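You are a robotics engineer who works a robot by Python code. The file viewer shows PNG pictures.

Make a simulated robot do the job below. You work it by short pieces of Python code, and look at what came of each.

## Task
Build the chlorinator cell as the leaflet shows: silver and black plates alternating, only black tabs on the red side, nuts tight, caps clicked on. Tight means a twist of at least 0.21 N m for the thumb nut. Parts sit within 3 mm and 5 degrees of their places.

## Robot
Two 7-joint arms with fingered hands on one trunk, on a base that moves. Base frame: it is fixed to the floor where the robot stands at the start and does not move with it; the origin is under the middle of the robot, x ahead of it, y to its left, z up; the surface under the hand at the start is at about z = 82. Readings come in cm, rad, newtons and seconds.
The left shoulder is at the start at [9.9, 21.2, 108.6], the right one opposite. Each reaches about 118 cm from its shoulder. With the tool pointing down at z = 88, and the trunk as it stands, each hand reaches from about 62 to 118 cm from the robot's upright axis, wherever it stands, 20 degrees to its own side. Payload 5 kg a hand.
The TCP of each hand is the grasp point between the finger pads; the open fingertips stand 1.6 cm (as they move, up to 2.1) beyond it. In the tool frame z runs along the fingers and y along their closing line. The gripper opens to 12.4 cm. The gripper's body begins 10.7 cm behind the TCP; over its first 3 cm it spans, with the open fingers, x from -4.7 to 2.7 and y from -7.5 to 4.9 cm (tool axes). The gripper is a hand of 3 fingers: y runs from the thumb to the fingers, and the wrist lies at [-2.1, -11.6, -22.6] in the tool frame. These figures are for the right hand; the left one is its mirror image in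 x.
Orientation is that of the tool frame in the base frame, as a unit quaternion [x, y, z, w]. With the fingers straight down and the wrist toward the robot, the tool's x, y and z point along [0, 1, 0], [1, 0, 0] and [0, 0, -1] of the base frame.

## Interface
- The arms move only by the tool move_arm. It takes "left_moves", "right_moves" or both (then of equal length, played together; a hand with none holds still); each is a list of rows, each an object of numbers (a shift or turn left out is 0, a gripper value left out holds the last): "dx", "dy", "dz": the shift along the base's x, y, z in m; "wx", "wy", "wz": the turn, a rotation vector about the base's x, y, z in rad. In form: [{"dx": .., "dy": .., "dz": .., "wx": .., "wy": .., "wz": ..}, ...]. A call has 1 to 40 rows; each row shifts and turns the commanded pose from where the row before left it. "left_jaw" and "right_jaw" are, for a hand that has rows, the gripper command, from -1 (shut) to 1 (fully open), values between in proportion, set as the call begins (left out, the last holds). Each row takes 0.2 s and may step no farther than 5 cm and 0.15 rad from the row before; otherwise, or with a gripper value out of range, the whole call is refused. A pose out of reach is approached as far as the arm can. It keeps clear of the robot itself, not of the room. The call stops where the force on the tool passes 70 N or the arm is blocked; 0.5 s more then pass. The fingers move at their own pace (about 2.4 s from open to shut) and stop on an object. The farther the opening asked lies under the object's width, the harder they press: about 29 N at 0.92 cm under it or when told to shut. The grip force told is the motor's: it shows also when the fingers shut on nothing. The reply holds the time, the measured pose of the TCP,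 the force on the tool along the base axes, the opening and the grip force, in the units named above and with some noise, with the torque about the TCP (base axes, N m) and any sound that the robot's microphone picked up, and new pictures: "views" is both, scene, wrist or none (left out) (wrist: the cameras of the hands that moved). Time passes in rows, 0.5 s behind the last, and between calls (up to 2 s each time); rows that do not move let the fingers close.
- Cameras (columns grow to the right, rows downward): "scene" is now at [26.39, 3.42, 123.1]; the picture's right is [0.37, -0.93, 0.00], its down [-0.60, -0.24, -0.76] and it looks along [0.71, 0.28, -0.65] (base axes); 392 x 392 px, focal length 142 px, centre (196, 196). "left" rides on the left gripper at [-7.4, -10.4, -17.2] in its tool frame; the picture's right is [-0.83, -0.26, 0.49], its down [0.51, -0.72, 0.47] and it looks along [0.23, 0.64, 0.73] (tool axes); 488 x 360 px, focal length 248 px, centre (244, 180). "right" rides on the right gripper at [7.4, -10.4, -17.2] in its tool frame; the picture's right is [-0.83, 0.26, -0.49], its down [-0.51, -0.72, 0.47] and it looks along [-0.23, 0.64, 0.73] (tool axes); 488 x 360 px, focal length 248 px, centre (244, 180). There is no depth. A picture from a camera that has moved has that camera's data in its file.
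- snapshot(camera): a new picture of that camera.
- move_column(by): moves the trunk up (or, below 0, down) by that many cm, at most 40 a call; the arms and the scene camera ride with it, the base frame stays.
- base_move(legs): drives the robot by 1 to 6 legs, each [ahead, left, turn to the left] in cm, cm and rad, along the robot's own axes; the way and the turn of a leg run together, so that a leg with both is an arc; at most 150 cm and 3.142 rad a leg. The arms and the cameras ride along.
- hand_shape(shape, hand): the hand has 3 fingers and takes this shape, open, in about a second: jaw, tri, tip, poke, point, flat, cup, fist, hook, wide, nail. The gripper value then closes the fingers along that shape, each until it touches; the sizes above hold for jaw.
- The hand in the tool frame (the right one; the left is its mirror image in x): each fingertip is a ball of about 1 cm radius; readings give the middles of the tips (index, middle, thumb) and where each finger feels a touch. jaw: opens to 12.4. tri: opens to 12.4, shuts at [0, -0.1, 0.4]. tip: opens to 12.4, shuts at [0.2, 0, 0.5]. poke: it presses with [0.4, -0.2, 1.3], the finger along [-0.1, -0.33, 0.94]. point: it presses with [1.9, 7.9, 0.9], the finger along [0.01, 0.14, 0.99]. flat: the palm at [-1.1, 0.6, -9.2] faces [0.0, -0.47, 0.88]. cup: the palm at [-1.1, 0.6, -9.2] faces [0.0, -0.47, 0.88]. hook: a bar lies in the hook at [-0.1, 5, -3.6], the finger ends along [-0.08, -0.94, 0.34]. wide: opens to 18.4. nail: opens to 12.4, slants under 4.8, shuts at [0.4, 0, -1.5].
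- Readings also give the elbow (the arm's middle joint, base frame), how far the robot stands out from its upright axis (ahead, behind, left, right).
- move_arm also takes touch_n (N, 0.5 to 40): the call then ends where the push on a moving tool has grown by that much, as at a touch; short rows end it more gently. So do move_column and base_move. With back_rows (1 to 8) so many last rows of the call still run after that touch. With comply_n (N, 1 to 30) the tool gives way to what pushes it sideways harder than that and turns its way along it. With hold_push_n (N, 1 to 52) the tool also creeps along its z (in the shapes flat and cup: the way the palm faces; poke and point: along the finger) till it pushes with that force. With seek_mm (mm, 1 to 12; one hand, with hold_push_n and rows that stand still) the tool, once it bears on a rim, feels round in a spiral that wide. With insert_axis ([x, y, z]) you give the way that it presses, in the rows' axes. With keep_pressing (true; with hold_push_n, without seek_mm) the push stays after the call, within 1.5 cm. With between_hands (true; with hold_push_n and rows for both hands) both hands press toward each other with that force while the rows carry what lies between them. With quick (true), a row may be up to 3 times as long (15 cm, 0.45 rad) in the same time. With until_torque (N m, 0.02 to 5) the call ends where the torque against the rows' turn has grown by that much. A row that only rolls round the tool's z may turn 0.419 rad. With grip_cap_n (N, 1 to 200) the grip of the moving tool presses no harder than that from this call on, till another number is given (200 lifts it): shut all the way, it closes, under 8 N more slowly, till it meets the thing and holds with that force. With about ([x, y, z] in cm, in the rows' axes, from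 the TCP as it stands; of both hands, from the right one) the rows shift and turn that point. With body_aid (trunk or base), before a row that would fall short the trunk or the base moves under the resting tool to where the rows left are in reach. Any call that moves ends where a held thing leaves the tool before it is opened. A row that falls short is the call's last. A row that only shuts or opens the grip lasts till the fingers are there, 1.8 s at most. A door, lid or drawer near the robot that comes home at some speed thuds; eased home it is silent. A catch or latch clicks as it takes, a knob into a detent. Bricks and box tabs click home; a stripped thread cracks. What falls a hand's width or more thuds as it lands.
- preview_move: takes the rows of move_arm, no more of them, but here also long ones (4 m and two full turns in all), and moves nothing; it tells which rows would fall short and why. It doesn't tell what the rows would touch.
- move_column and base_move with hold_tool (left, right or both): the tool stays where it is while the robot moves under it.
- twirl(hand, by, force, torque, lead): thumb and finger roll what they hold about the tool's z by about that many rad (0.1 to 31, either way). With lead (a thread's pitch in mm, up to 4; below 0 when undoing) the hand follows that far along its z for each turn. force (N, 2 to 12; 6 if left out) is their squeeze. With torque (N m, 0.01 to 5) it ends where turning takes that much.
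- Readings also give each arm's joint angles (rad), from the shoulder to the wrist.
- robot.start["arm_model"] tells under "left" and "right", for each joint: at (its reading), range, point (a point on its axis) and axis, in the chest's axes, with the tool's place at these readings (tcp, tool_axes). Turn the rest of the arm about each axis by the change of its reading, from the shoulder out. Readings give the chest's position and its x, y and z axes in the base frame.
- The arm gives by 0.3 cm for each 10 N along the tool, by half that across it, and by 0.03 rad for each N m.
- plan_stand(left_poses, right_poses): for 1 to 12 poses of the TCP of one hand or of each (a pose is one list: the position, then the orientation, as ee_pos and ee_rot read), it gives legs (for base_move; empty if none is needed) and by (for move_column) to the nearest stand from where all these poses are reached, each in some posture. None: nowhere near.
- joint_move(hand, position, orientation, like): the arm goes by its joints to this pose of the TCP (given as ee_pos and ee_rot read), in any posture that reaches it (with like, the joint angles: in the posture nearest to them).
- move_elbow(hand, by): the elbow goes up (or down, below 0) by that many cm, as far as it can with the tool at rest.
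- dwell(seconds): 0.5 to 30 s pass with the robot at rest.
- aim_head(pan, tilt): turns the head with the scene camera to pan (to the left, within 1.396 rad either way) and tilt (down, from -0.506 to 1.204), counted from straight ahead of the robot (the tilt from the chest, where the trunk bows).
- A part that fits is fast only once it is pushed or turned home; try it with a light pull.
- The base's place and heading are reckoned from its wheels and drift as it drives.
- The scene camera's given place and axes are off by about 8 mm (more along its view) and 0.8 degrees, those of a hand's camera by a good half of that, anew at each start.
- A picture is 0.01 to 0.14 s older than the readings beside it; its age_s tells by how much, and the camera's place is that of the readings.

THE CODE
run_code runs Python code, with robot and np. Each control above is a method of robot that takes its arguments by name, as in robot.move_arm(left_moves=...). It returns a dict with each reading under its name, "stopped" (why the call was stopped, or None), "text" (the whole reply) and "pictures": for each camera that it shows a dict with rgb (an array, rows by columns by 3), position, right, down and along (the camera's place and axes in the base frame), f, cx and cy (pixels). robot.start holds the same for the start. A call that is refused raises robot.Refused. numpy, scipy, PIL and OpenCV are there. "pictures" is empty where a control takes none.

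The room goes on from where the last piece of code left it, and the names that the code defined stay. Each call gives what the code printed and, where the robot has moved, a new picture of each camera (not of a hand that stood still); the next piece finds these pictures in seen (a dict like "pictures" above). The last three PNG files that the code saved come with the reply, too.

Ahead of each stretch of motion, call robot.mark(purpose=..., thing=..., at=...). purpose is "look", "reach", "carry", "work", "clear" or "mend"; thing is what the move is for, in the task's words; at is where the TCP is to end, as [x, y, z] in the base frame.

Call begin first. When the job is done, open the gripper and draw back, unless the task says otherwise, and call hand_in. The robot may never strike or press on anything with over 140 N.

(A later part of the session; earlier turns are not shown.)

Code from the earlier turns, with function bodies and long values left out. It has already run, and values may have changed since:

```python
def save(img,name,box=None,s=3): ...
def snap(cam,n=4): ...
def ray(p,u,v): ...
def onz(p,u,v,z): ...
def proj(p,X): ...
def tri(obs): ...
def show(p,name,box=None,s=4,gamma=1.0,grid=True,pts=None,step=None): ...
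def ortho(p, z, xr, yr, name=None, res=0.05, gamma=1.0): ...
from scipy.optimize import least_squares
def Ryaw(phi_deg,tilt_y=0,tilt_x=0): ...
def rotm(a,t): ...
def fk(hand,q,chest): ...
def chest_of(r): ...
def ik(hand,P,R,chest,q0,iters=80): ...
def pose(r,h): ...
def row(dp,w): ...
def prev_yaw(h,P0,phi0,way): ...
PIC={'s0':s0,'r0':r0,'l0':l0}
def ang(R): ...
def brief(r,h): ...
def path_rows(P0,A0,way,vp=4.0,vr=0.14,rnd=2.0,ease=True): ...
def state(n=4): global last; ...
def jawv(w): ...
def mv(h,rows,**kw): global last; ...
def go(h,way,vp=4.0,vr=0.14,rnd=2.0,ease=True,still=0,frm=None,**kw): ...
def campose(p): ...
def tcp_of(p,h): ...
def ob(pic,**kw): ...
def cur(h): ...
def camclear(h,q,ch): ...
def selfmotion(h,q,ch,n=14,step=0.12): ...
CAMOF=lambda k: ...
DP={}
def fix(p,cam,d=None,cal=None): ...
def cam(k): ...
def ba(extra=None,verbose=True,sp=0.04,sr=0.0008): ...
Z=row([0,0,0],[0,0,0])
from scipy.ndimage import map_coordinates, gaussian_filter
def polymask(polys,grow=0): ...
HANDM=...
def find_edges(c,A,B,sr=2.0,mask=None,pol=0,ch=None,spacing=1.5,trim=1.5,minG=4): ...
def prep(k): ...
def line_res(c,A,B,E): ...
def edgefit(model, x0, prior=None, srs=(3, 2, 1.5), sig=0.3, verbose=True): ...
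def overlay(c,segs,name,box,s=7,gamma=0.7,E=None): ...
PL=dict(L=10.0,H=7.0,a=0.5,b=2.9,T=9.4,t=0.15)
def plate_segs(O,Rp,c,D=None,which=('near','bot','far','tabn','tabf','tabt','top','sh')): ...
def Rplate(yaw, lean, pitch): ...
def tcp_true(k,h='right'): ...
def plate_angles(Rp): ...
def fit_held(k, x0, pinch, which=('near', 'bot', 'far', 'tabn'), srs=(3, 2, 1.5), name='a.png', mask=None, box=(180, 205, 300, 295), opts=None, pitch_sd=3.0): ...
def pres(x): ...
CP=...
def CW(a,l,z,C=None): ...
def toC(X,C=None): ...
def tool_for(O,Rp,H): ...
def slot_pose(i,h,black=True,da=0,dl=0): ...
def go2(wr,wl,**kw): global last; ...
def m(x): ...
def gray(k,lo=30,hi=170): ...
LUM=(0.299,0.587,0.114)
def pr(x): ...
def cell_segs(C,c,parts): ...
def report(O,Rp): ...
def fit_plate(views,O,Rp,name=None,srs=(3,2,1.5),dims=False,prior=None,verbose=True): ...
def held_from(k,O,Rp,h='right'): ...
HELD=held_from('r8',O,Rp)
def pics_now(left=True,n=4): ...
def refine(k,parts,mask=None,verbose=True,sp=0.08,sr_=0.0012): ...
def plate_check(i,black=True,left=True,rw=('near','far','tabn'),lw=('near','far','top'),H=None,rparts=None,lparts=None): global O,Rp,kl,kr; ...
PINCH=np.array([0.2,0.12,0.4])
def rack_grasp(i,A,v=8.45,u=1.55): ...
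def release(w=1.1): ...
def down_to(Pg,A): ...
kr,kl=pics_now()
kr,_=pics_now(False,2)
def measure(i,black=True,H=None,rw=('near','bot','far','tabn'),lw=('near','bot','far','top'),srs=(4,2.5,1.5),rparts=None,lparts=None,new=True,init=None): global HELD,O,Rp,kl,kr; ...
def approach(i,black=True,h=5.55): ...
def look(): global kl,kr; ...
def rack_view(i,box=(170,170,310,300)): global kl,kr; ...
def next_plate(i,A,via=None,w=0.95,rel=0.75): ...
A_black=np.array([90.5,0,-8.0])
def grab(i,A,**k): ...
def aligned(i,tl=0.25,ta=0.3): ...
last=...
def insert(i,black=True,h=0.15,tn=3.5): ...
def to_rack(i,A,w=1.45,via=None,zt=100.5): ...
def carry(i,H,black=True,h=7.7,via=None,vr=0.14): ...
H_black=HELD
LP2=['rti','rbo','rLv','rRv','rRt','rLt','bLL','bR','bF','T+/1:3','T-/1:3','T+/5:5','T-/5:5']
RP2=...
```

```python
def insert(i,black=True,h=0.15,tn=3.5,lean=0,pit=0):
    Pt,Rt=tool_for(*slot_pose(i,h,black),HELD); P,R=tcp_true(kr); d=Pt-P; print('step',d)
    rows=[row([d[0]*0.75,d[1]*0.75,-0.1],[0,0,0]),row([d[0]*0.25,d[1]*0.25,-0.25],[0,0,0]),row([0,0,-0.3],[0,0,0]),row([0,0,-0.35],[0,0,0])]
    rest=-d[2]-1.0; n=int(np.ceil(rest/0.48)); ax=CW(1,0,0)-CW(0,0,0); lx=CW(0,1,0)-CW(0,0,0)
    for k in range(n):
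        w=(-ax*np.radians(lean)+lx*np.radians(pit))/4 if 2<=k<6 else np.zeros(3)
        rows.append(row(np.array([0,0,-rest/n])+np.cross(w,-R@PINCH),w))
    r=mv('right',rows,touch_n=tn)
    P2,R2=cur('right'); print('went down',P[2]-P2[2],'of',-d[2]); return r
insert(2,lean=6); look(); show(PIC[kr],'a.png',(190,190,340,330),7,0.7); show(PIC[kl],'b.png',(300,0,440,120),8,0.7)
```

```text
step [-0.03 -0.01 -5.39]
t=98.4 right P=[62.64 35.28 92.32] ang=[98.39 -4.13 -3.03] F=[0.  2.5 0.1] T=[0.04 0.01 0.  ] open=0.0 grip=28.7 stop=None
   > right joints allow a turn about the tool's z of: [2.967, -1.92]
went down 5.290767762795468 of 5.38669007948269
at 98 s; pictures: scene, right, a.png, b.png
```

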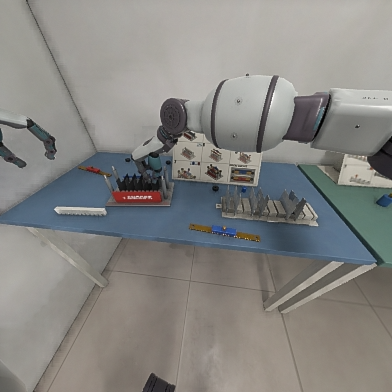

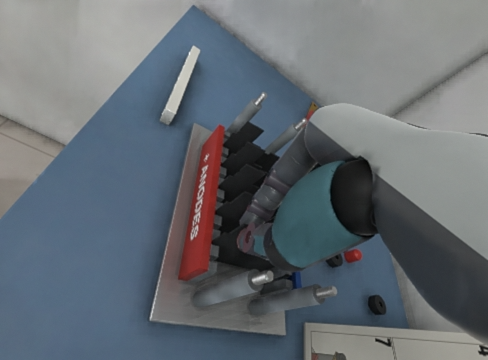

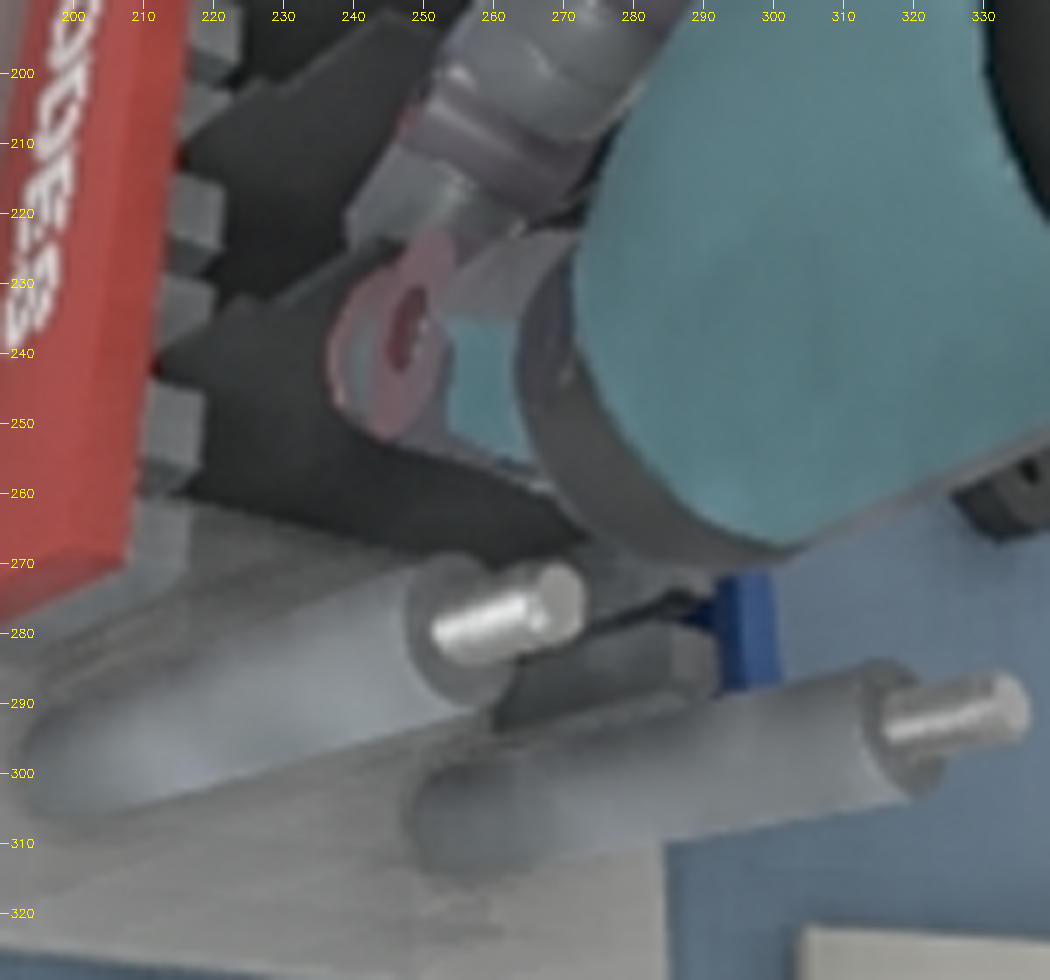

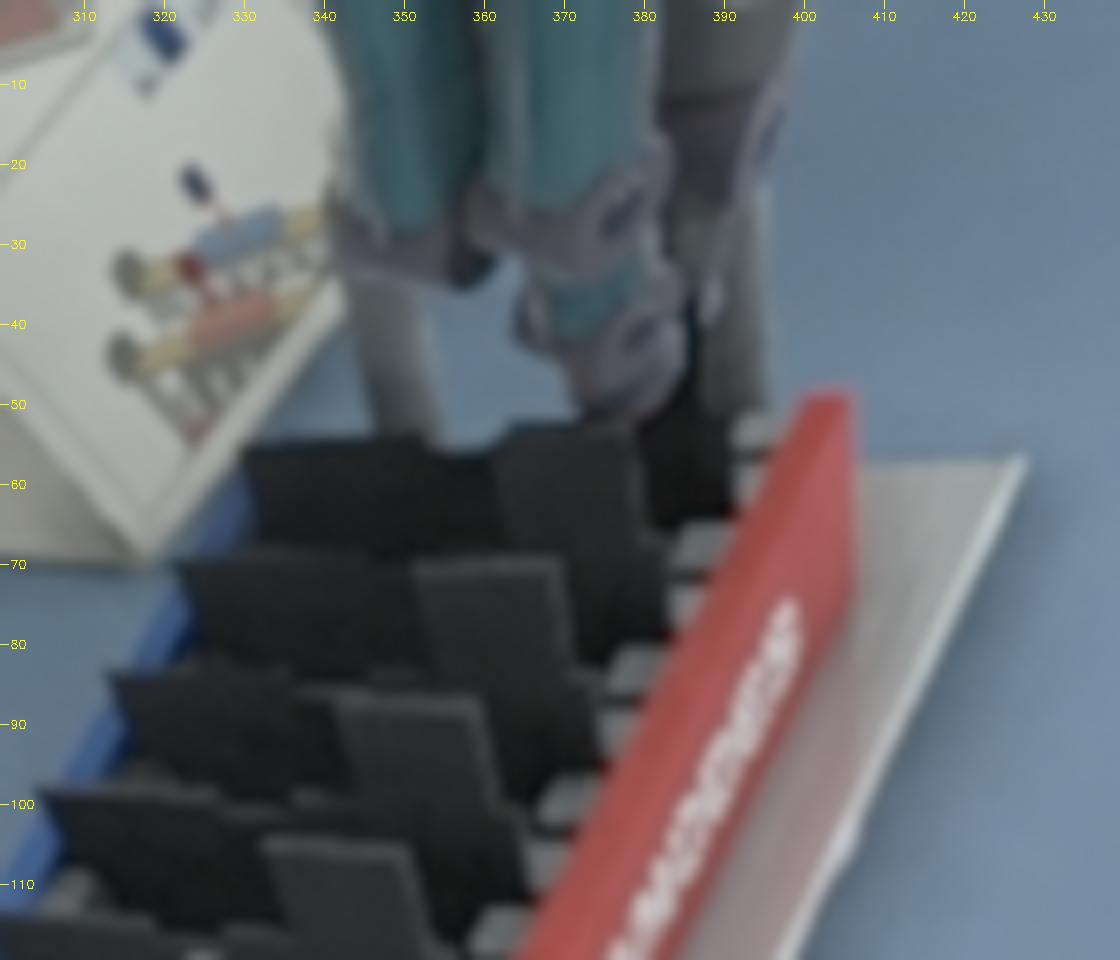

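```python
def preview(h,way,frm=None):
    P,R=frm or cur(h); rows=path_rows(P,ang(R),way,vp=14,vr=0.4,rnd=0,ease=False)
    r=robot.preview_move(**{h+'_moves':rows[:40]}); print(len(rows),r['text'].split('right fingertips')[0].split('left fingertips')[0][:600].strip()); return r
P,R=cur('right'); ch=chest_of(last)
for A in ([-89.5,0,-8],[-89.5,0,0],[-82,0,-3],[-75,0,0]):
    A=np.array(A,float); print(A)
    for i in (1,4,9):
        Pg=rack_grasp(i,A); q=last['right_joint angles']
        for ph in (60,20,-20,-50): q,err,mg,pts=ik('right',Pg+[0,0,8],Ryaw(ph),ch,q,25)
        q,err,mg,pts=ik('right',Pg+[0,0,12],Ryaw(*A),ch,q,60); q2,err2,mg2,pts2=ik('right',Pg,Ryaw(*A),ch,q,60)
        print('  ',i,Pg,q,round(err,2),round(mg,2),'|',round(err2,2),round(mg2,2),pts2[3])
    Pg=rack_grasp(1,A)
    preview('right',[(P+[0,0,7],ang(R)),(Pg+[0,0,8],A),(Pg,A),(Pg+[0,0,12.5],A)])
```

```text
[-89.5   0.   -8. ]
   1 [66.04  5.95 91.8 ] [ 2.87  0.02 -2.03  1.58  2.05 -1.97  2.82] 0.0 0.03 | 0.0 0.07 [ 52.16 -17.89 131.23]
   4 [68.48 -3.05 91.8 ] [ 2.86  0.19 -2.05  1.67  1.94 -1.98  2.76] 0.0 0.03 | 0.0 0.12 [ 52.35 -26.49 130.5 ]
   9 [ 72.51 -17.93  91.8 ] [ 2.84  0.46 -2.08  1.74  1.72 -2.01  2.59] 0.01 0.0 | 0.0 0.06 [ 50.23 -40.35 126.38]
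11 every row is in reach
[-89.5   0.    0. ]
   1 [66.04  5.89 91.82] [ 2.84  0.11 -1.96  1.62  2.04 -1.92  2.85] 0.0 0.09 | 0.0 0.05 [ 52.75 -22.36 130.31]
   4 [68.48 -3.1  91.82] [ 2.83  0.28 -1.97  1.7   1.93 -1.94  2.77] 0.0 0.07 | 0.0 0.12 [ 52.39 -31.06 128.78]
   9 [ 72.51 -17.99  91.82] [ 2.78  0.55 -1.96  1.75  1.71 -2.    2.58] 0.0 0.01 | 0.0 0.1 [ 49.18 -44.13 124.12]
11 every row is in reach
[-82.   0.  -3.]
   1 [66.03  5.88 91.81] [ 2.84  0.1  -1.94  1.65  1.95 -1.93  2.75] 0.0 0.07 | 0.0 0.13 [ 52.88 -21.9  130.08]
   4 [68.46 -3.11 91.81] [ 2.82  0.28 -1.96  1.74  1.84 -1.95  2.68] 0.0 0.06 | 0.0 0.15 [ 52.53 -30.72 128.63]
   9 [ 72.49 -18.    91.81] [ 2.77  0.56 -1.95  1.8   1.62 -2.    2.48] 0.0 0.01 | 0.0 0.08 [ 49.23 -44.18 123.92]
10 every row is in reach
[-75.   0.   0.]
   1 [66.02  5.84 91.82] [ 2.81  0.16 -1.88  1.71  1.87 -1.91  2.68] 0.0 0.1 | 0.0 0.19 [ 53.39 -24.74 128.73]
   4 [68.46 -3.16 91.82] [ 2.79  0.34 -1.89  1.79  1.77 -1.93  2.59] 0.0 0.08 | 0.0 0.16 [ 52.56 -33.6  126.92]
   9 [ 72.48 -18.04  91.82] [ 2.73  0.62 -1.87  1.83  1.56 -1.98  2.37] 0.0 0.03 | 0.0 0.11 [ 48.39 -46.67 121.98]
10 every row is in reach
at 98 s; pictures: scene
```

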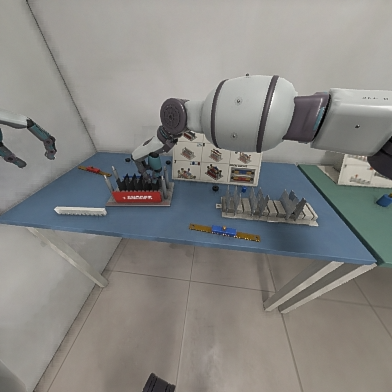

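```python
A_silver=np.array([-84.0,0,-3.5])
LEFT_IN={1,2,4,5,8,9}
c=next_plate(1,A_silver,w=0.9,rel=0.45)
show(PIC[kr],'c.png',s=3,gamma=0.8)
```

```text
t=99.4 right P=[62.65 35.28 92.32] ang=[98.5  -4.35 -2.9 ] F=[ 0.2  1.4 -0.5] T=[-0.05 -0.02 -0.02] open=0.31 grip=0.0 stop=None
   > right joints allow a turn about the tool's z of: [2.967, -1.92]
t=105.3 right P=[65.89  5.75 95.1 ] ang=[-84.26   0.19  -2.99] F=[ 0.2 -0.6 -0.1] T=[0.   0.02 0.01] open=1.06 grip=0.0 stop=None
   > right joints allow a turn about the tool's z of: [0.349, -5.76]
[52.36, -22.5, 131.03] [2.716, 0.096, -1.97, 1.7, 1.888, -1.885, 2.882] (np.float64(10.971004733461994), np.float64(-2.808425822976526))
at 105 s; pictures: scene, right, a.png, b.png, c.png
```

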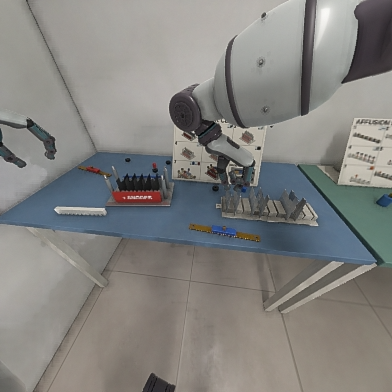

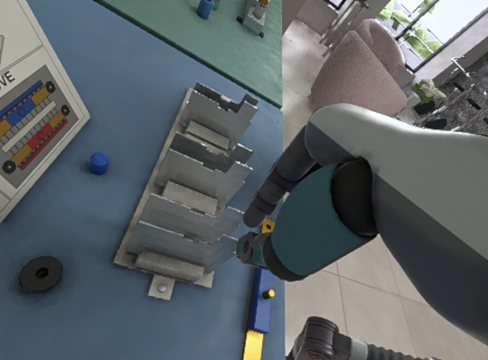

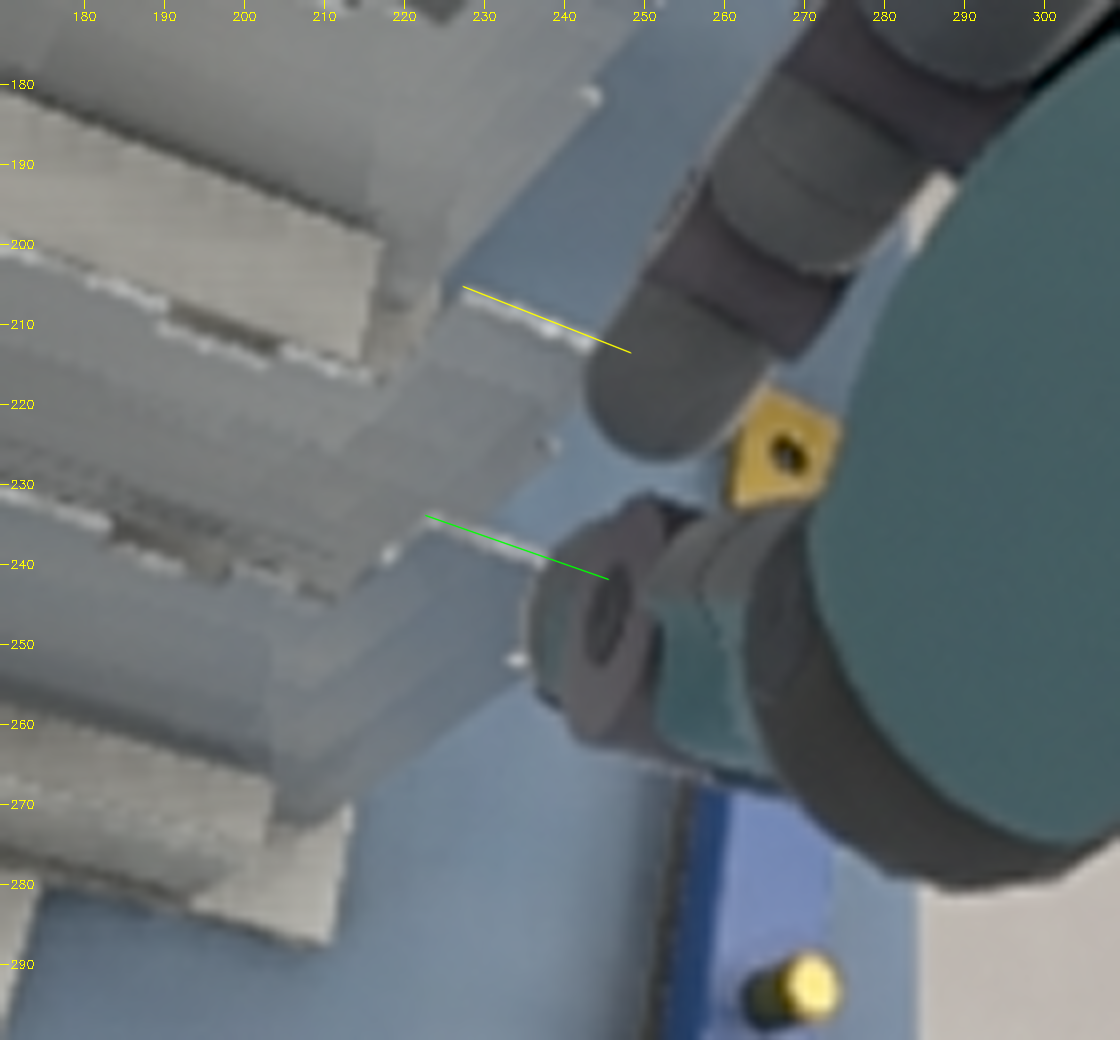

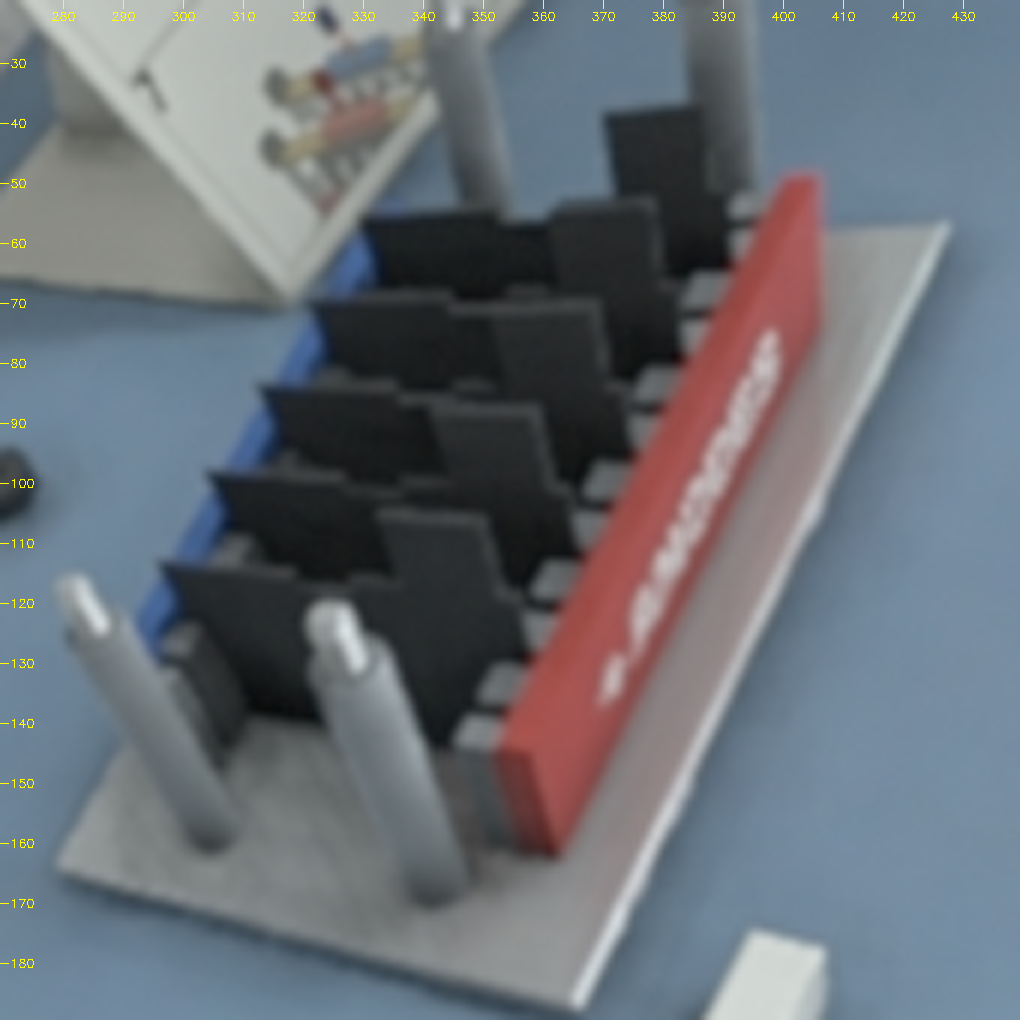

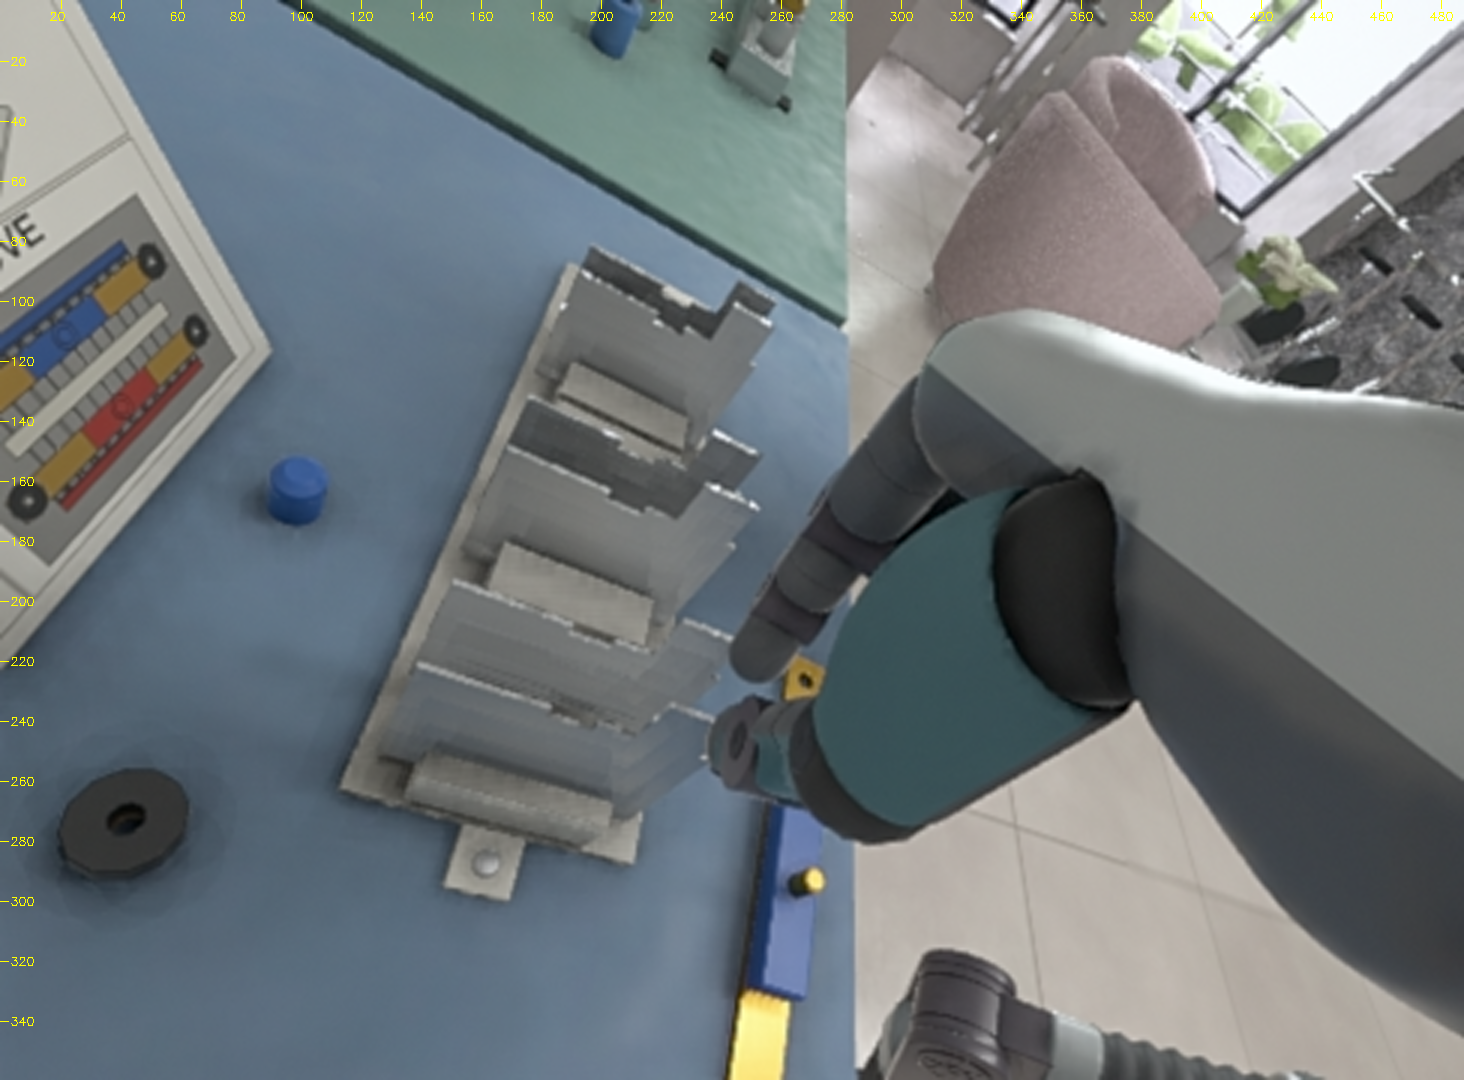

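```python
PIC['rsil']=PIC[kr]
def nominal_silver(u=1.55,v=8.45,pit=-2.3):
    R=Ryaw(CP['psi']+90-14.5,0,-8.5); Rp=Rplate(CP['psi']+180,0,pit); O=R@PINCH-Rp@[u,v,0.03]
    return (R.T@O,R.T@Rp)
H_silver=nominal_silver(2.0,8.5)
Pt,Rt=tool_for(*slot_pose(11,8.0,False),H_silver); print(Pt,ang(Rt))
if grab(1,A_silver,u=2.0,v=8.5):
    P,R=cur('right'); a=ang(R)
    preview('right',[(np.r_[P[:2],104.5],a),(np.r_[Pt[:2],106],ang(Rt)),(Pt,ang(Rt)),(Pt-[0,0,8],ang(Rt))])
    kr,_=pics_now(False,2); show(PIC[kr],'a.png',(130,170,300,300),7,0.7)
```

```text
[ 63.05  50.95 100.05] [98.19  2.23 -7.92]
t=107.0 right P=[66.69  6.04 92.07] ang=[-83.8    0.27  -3.57] F=[-0.4 -0.2  0.3] T=[-0.03  0.01 -0.02] open=1.06 grip=0.1 stop=None
   > right joints allow a turn about the tool's z of: [0.524, -5.76]
miss [0.29 0.17 0.13] [ 0.19  0.21 -0.2 ]
t=108.0 right P=[66.68  6.04 92.06] ang=[-83.91   0.27  -3.57] F=[-0.2 -0.2  0.2] T=[-0.01  0.03 -0.01] open=0.11 grip=29.0 stop=None
   > right joints allow a turn about the tool's z of: [0.524, -5.76]
[[0.37, 0.7, 0.5], [-1.32, -0.5, -5.95], [0.0, -0.82, 0.4]]
10 every row is in reach
at 108 s; pictures: scene, right, a.png
```

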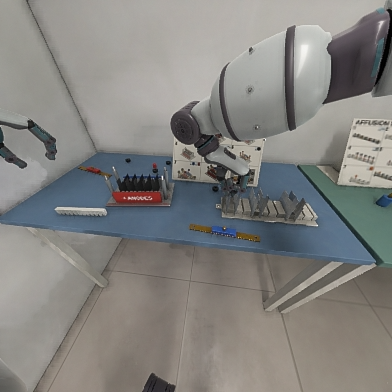

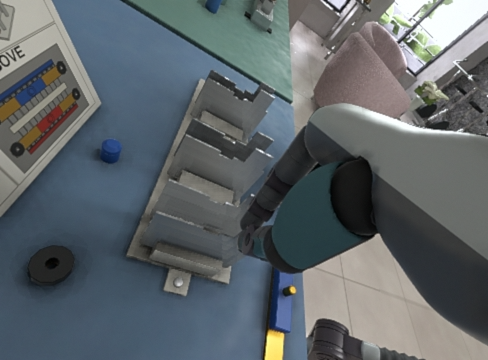

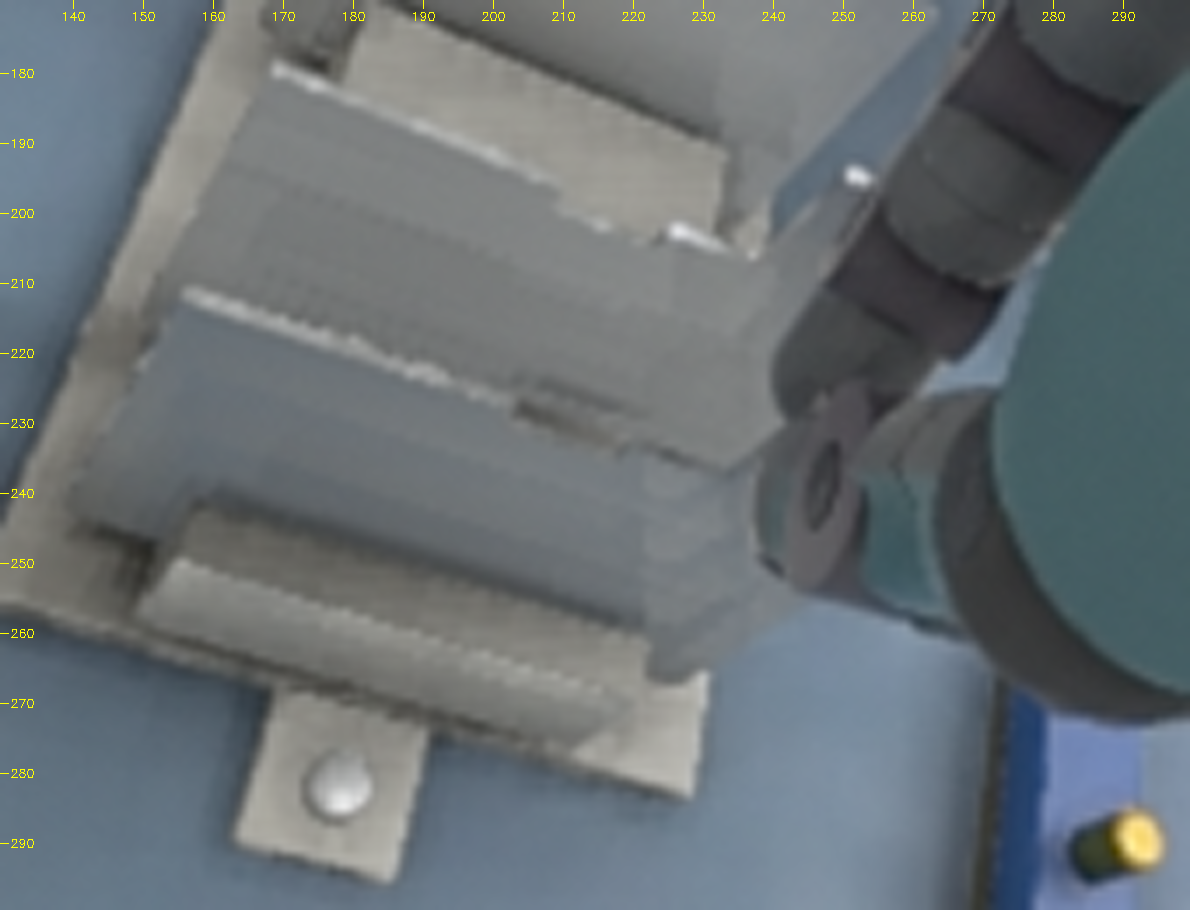

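```python
H_silver=nominal_silver(2.3,8.6)
carry(11,H_silver,black=False,h=10.0)
kr,kl=pics_now(); print(last['right_fingertips'],last['right_joint angles'])
P,R=tcp_true(kr); O=P+R@H_silver[0]; Rp=R@H_silver[1]; report(O,Rp)
c=cam(kr); overlay(c,plate_segs(O,Rp,c),'a.png',(120,180,290,310),8)
c=cam(kl); overlay(c,plate_segs(O,Rp,c),'b.png',(250,20,400,170),8)
```

```text
t=115.0 right P=[ 62.6   50.68 102.08] ang=[98.07  2.   -7.62] F=[ 0.1  0.2 -1.2] T=[-0.01  0.01 -0.01] open=0.01 grip=29.3 stop=None
   > right joints allow a turn about the tool's z of: [1.222, -0.349]
[[0.37, 0.7, 0.5], [-1.26, -0.19, -7.08], [-0.11, -0.76, 0.24]] [2.382, -0.269, -1.482, 1.059, 2.044, -0.983, -0.442]
tab-side corner [4.92 7.97 9.96] other corner [-4.98  7.97  9.93] tab top [ 3.29  8.   19.43] yaw-psi -0.02 lean 0.22 pitch -0.15
at 115 s; pictures: scene, right, a.png, b.png
```

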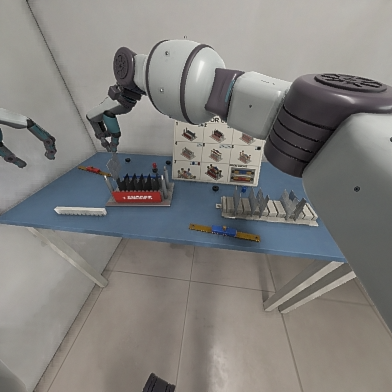

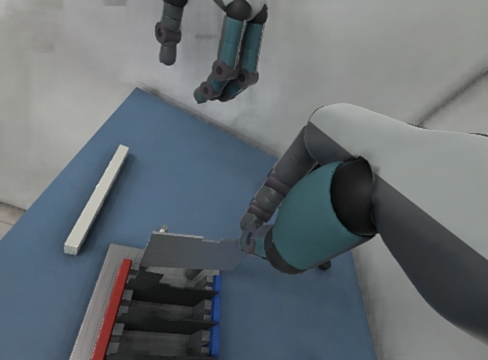

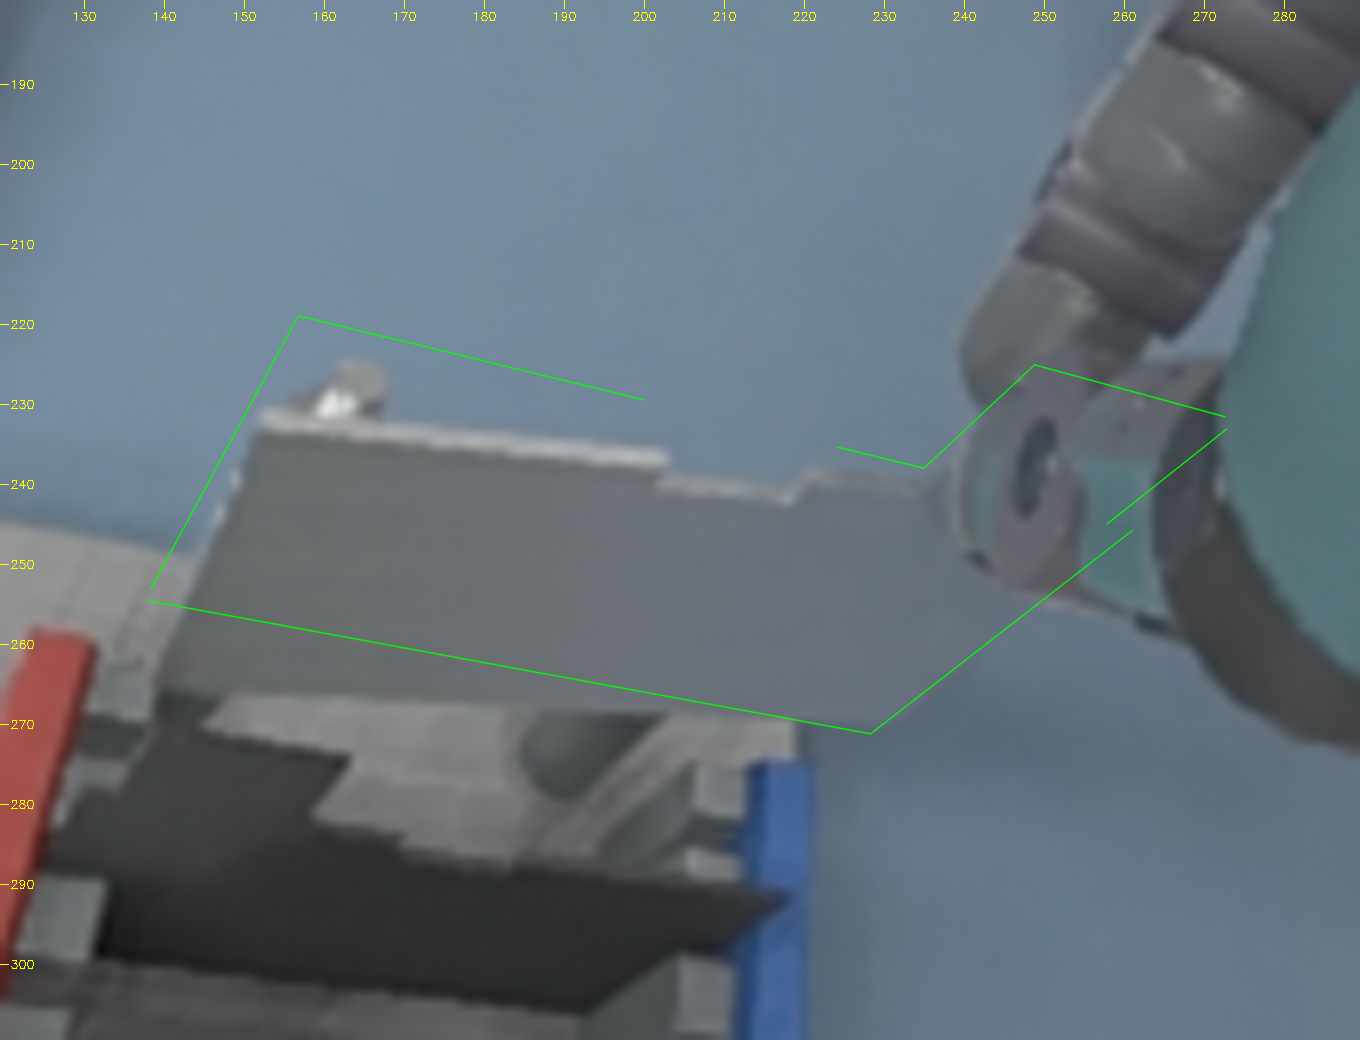

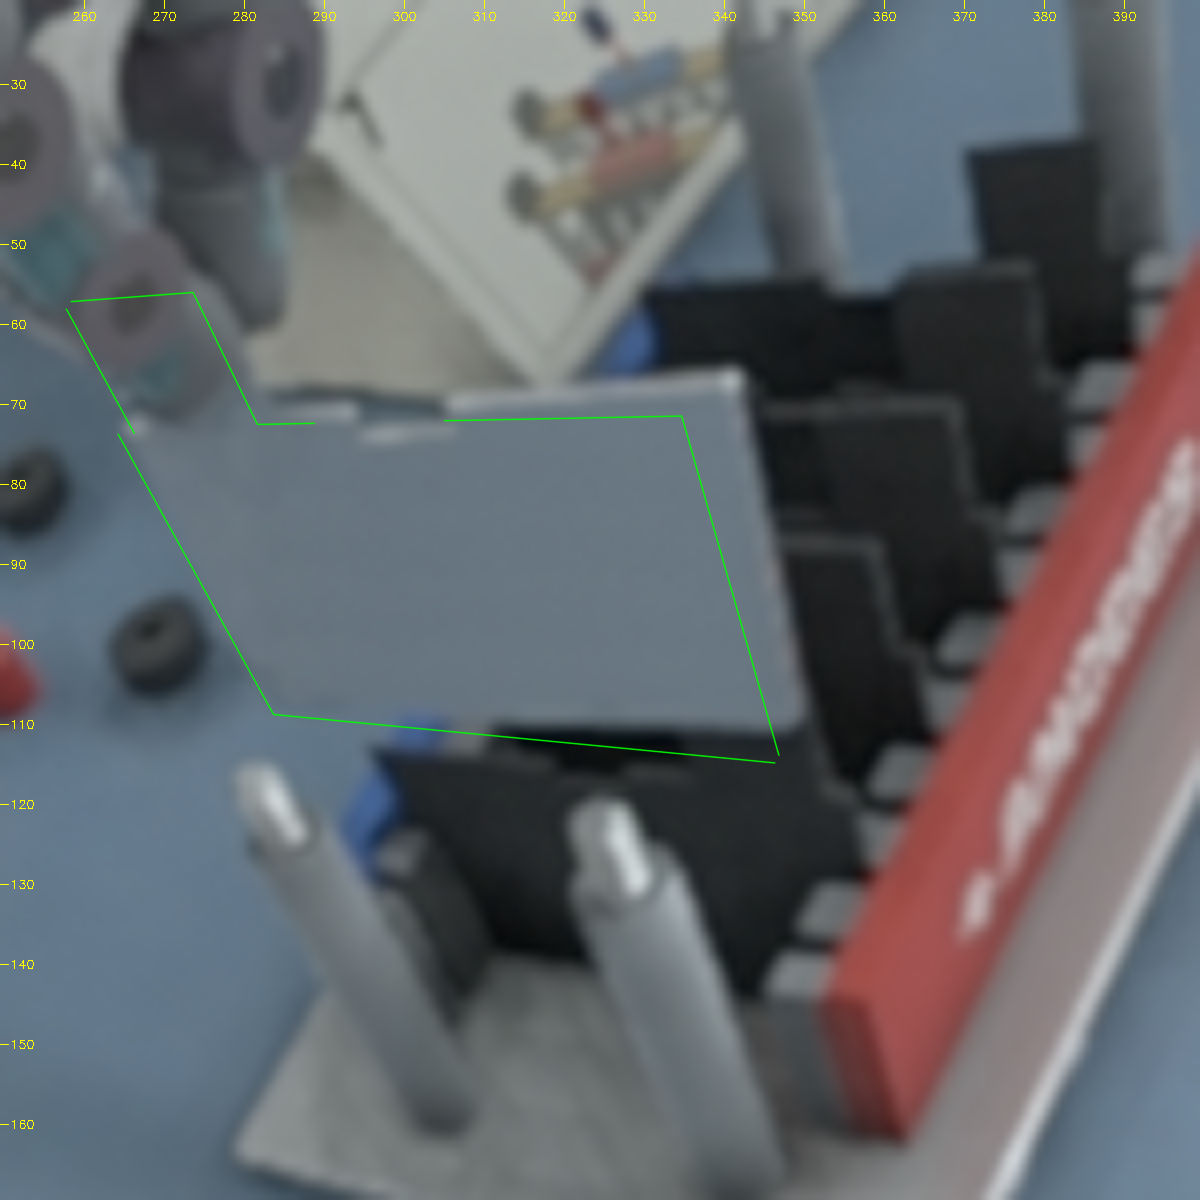

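```python
def find_ridge(c,A,B,sr=2.0,mask=None,spacing=1.5,trim=1.5,minG=6,sign=1,**k):
    a,b=proj(c,A),proj(c,B); L=np.linalg.norm(b-a); t=(b-a)/L; n=np.array([-t[1],t[0]]); out=[]
    off=np.arange(-sr-1.5,sr+1.51,0.125)
    for s in np.arange(trim,L-trim+1e-6,spacing):
        p=a+t*s
        if not(4<p[0]<483 and 4<p[1]<355): continue
        if mask is not None and mask[int(round(p[1])),int(round(p[0]))]: continue
        G=p[None,None]+off[:,None,None]*n+np.array([-0.7,0,0.7])[None,:,None]*t
        y=sign*sum(w*map_coordinates(c['spl'][k],[G[...,1],G[...,0]],order=3,prefilter=False).mean(1) for k,w in enumerate(LUM))
        g=y[12:-12]-np.maximum(y[:-24],y[24:]); g2=2*y[12:-12]-y[:-24]-y[24:]; o=off[12:-12]; i=int(np.argmax(g))
        if i==0 or i==len(g)-1 or g[i]<minG: continue
        j=i-3+int(np.argmax(g2[max(i-3,0):i+4])) if i>=3 else i
        out.append(p+n*(o[i]+o[j])/2)
    return np.array(out).reshape(-1,2)
_fe=find_edges
def find_edges(c,A,B,ridge=0,**k):
    return find_ridge(c,A,B,sign=ridge,**k) if ridge else _fe(c,A,B,**k)
def sil_segs(O,Rp,c,which,mk):
    out=[]; L,H=PL['L'],PL['H']
    for w in which:
        if w=='topr': out.append((c,O+Rp@[5.9,H,0],O+Rp@[L,H,0],dict(mask=mk,ridge=1)))
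        elif w=='shr': out.append((c,O+Rp@[2.9,H,0],O+Rp@[4.1,H,0],dict(mask=mk,ridge=1)))
        elif w=='notch': out.append((c,O+Rp@[5.78,H-0.45,0],O+Rp@[5.78,H+0.15,0],dict(mask=mk,trim=0.5,spacing=0.5,ch=LUM)))
        else:
            nm=w.split('/')[0]; A,B=plate_segs(O,Rp,c,None,(nm,))[0]
            if '/' in w: f0,f1=[float(v) for v in w.split('/')[1].split(':')]; A,B=A+(B-A)*f0,A+(B-A)*f1
            out.append((c,A,B,dict(mask=mk,minG=5)))
    return out
def from_corners(obs,O,Rp,G,g0):
    def res(x):
        Rq=Rplate(*x[3:]); r=[(proj(cam(k),x[:3]+Rq@[u,v,0])-uv)/0.7 for k,(u,v),uv in obs]
        return np.r_[np.concatenate(r),(Rq.T@(G-x[:3])-g0)/[0.3,0.3,0.15]]
    r=least_squares(res,np.r_[O,plate_angles(Rp)]); print('corner fit',np.round(r.fun,1)); return r.x[:3],Rplate(*r.x[3:])
def measure_s(i,g0,H=None,corners=None,new=True,rw=('topr','far','bot','near'),lw=('topr','far','bot','near'),srs=(2.5,1.5),rparts=None,lparts=None):
    global O,Rp,kr,kl,HELD
    if new: kr,kl=pics_now(n=5)
    lo=max(1,i-6); hi=i-2
    refine(kr,rparts or ([f'rti/{lo}:11','rbo','rLt','rLv','bL',f'bto/{lo}:{max(hi,lo)}']+[f'T{s}/{j}:{j}' for j in range(lo|1,i,2) for s in '+-']+[f'U-/{j}:{j}' for j in range(lo|1,i,2)]),HANDM)
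    refine(kl,lparts or (['rti','rbo','rLv','rRv','rRt','rLt','bLL','bR','bF']+[f'T{s}/{j}:{j}' for j in range(1,i+1,2) for s in '+-']))
    H=H or HELD; P,R=tcp_true(kr); O=P+R@H[0]; Rp=R@H[1]; G=P+R@PINCH; report(O,Rp)
    if corners: O,Rp=from_corners([({'r':kr,'l':kl}[k],p,uv) for k,p,uv in corners],O,Rp,G,g0); report(O,Rp)
    cs=[(prep(kr),rw,HANDM),(prep(kl),lw,None)]
    m=lambda x:[s for c,w,mk in cs for s in sil_segs(x[:3],Rplate(*x[3:]),c,w,mk)]
    x,E=edgefit(m,np.r_[O,plate_angles(Rp)],lambda x:(Rplate(*x[3:]).T@(G-x[:3])-g0)/[0.3,0.3,0.15],srs=srs)
    O,Rp=x[:3],Rplate(*x[3:]); M=m(x); report(O,Rp); print('grip at',Rp.T@(G-O)); HELD=held_from(kr,O,Rp)
    for (c,wh,mk),nm in zip(cs,('a.png','b.png')):
        sel=[j for j,s in enumerate(M) if s[0] is c]; q=proj(c,O+Rp@[5,4,0]).astype(int)
        overlay(c,plate_segs(O,Rp,c),nm,(q[0]-70,q[1]-50,q[0]+70,q[1]+50),8,E=[E[j] for j in sel])
Lp,Hp=PL['L'],PL['H']
measure_s(11,[2.3,8.6,0],H=H_silver,new=False,corners=[('r',(Lp,Hp),(152,232)),('r',(Lp,0),(139,265.5)),('r',(0,0),(229,270.5)),('l',(Lp,Hp),(342,66.5)),('l',(Lp,0),(350,110)),('l',(0,Hp),(265.5,72.5))])
```

```text
r32 dp [ 0.95 -0.01 -0.08 -0.08  1.63  0.59] n 16 rms 0.45
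l23 dp [-0.01  0.1   0.02 -0.01 -0.04 -0.02] n 26 rms 0.43
tab-side corner [5.01 7.95 9.67] other corner [-4.89  7.85  9.91] tab top [ 3.64  7.88 19.18] yaw-psi 0.57 lean -0.34 pitch 1.38
corner fit [-2.1  0.4 -2.7 -0.3  1.9 -0.3 -3.6  0.4 -1.5 -0.8  0.1  1.  -1.1 -0.2  1.6]
tab-side corner [5.16 7.94 9.84] other corner [-4.67  6.88  9.52] tab top [ 3.27  7.71 19.26] yaw-psi 6.16 lean -0.21 pitch -1.87
fit [  64.98   52.     93.08 -151.25   -0.32   -2.35] sd [0.02 0.02 0.04 0.2  0.15 0.25]
   edges [(28, 0.14, 0.12), (16, 0.26, 0.18), (59, -0.1, 0.26), (5, -0.38, 0.04), (20, -0.09, 0.16), 0, (33, 0.19, 0.22), (8, 0.72, 0.14)]
tab-side corner [5.3  8.02 9.9 ] other corner [-4.54  6.98  9.49] tab top [ 3.33  7.76 19.3 ] yaw-psi 6.05 lean -0.32 pitch -2.35
grip at [2.04 8.51 0.19]
at 115 s; pictures: a.png, b.png
```

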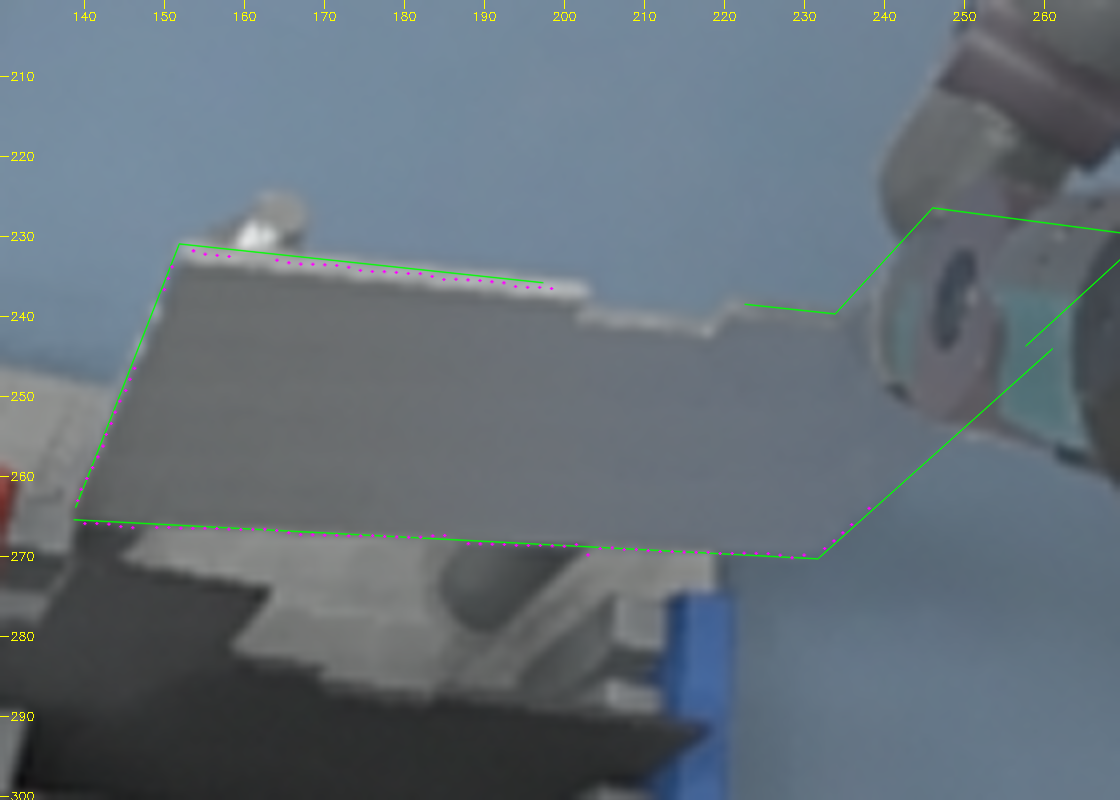

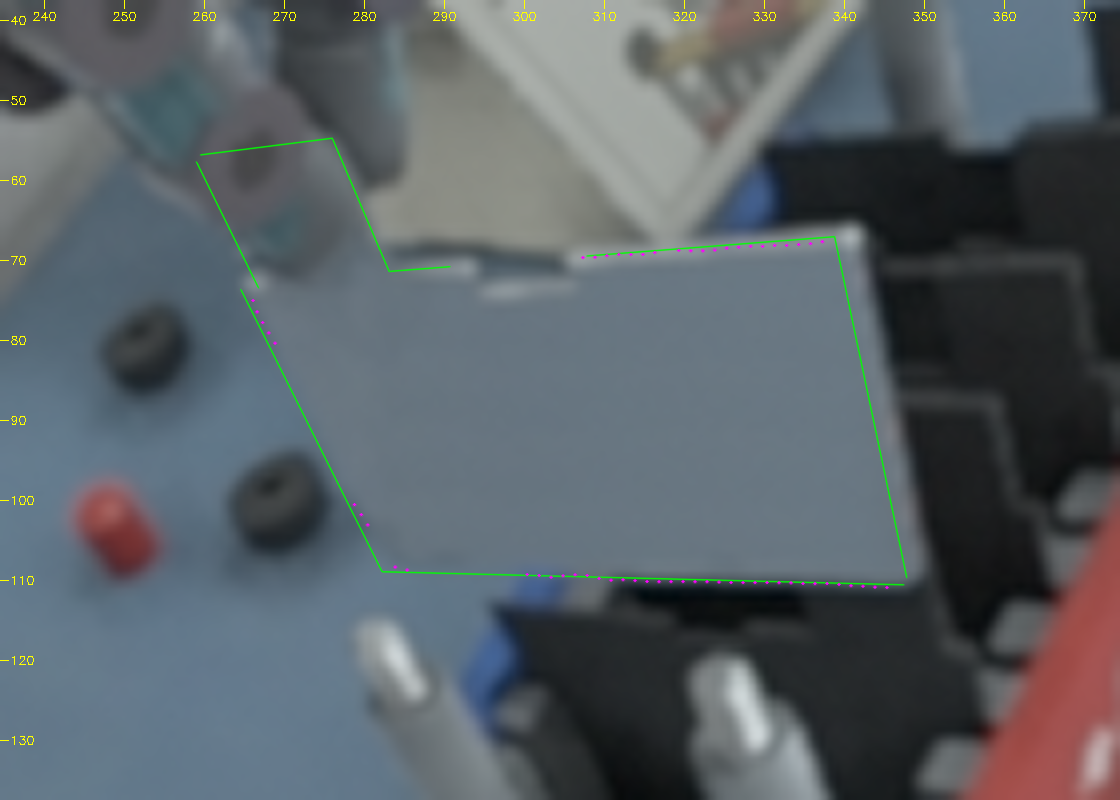

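```python
def edgefit(model,x0,prior=None,srs=(3,2,1.5),sig=0.3,verbose=True):
    x=np.array(x0,float)
    for sr in srs:
        E=[find_edges(c,A,B,sr=min(sr,o.get('srmax',9)),**{k:v for k,v in o.items() if k!='srmax'}) for c,A,B,o in model(x)]
        def res(x):
            r=[]
            for (c,A,B,o),e in zip(model(x),E):
                if len(e):
                    z=line_res(c,A,B,e)/sig; r.append(np.sign(z)*np.sqrt(2*np.log1p(z*z/2))/np.sqrt(max(1,len(e)/8)))
            if prior: r.append(np.atleast_1d(prior(x)))
            return np.concatenate(r)
        r=least_squares(res,x,x_scale='jac'); x=r.x
    sd=np.sqrt(np.diag(np.linalg.pinv(r.jac.T@r.jac)))
    if verbose:
        print('fit',x,'sd',sd)
        print('   edges',[(len(e),round(float(np.median(line_res(c,A,B,e))),2),round(float(np.std(line_res(c,A,B,e))),2)) if len(e) else 0 for (c,A,B,o),e in zip(model(x),E)])
    return x,E
def refine(k,parts,mask=None,verbose=True,sp=0.1,sr_=0.002,name=None):
    prep(k)
    def m(x):
        c=fix(PIC[k],CAMOF(k),x); return [(c,A,B,dict(o,mask=mask)) for A,B,o in cell_segs(CP,c,parts)]
    x,E=edgefit(m,np.zeros(6),lambda x:np.r_[x[:3]/sp,x[3:]/sr_],srs=(2,1.5),verbose=False); DP[k]=x
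    rs=np.array([np.median(line_res(*s[:3],e)) for s,e in zip(m(x),E) if len(e)])
    print(k,'dp',x*[1,1,1,57,57,57],'n',len(rs),'rms',round(float(np.sqrt((rs**2).mean())),2))
    if name:
        c=cam(k); q=proj(c,np.array([CW(a,l,z) for a in(-8,8) for l in(-13,13) for z in (0,5)])); lo=np.clip(q.min(0)-3,0,None).astype(int); hi=np.minimum(q.max(0)+3,[488,360]).astype(int)
        overlay(c,[s[1:3] for s in m(x)],name,(*lo,*hi),int(min(9,1300/max(hi-lo))),E=E)
i=11;lo=5;hi=9
refine(kr,[f'rti/{lo}:11','rbo','rLt','rLv','bL',f'bto/{lo}:{max(hi,lo)}']+[f'T{s}/{j}:{j}' for j in range(lo|1,i,2) for s in '+-']+[f'U-/{j}:{j}' for j in range(lo|1,i,2)],HANDM,name='a.png')
```

```text
r32 dp [ 0.08 -0.05 -0.21  0.13  0.12 -0.03] n 15 rms 0.51
at 115 s; pictures: a.png
```

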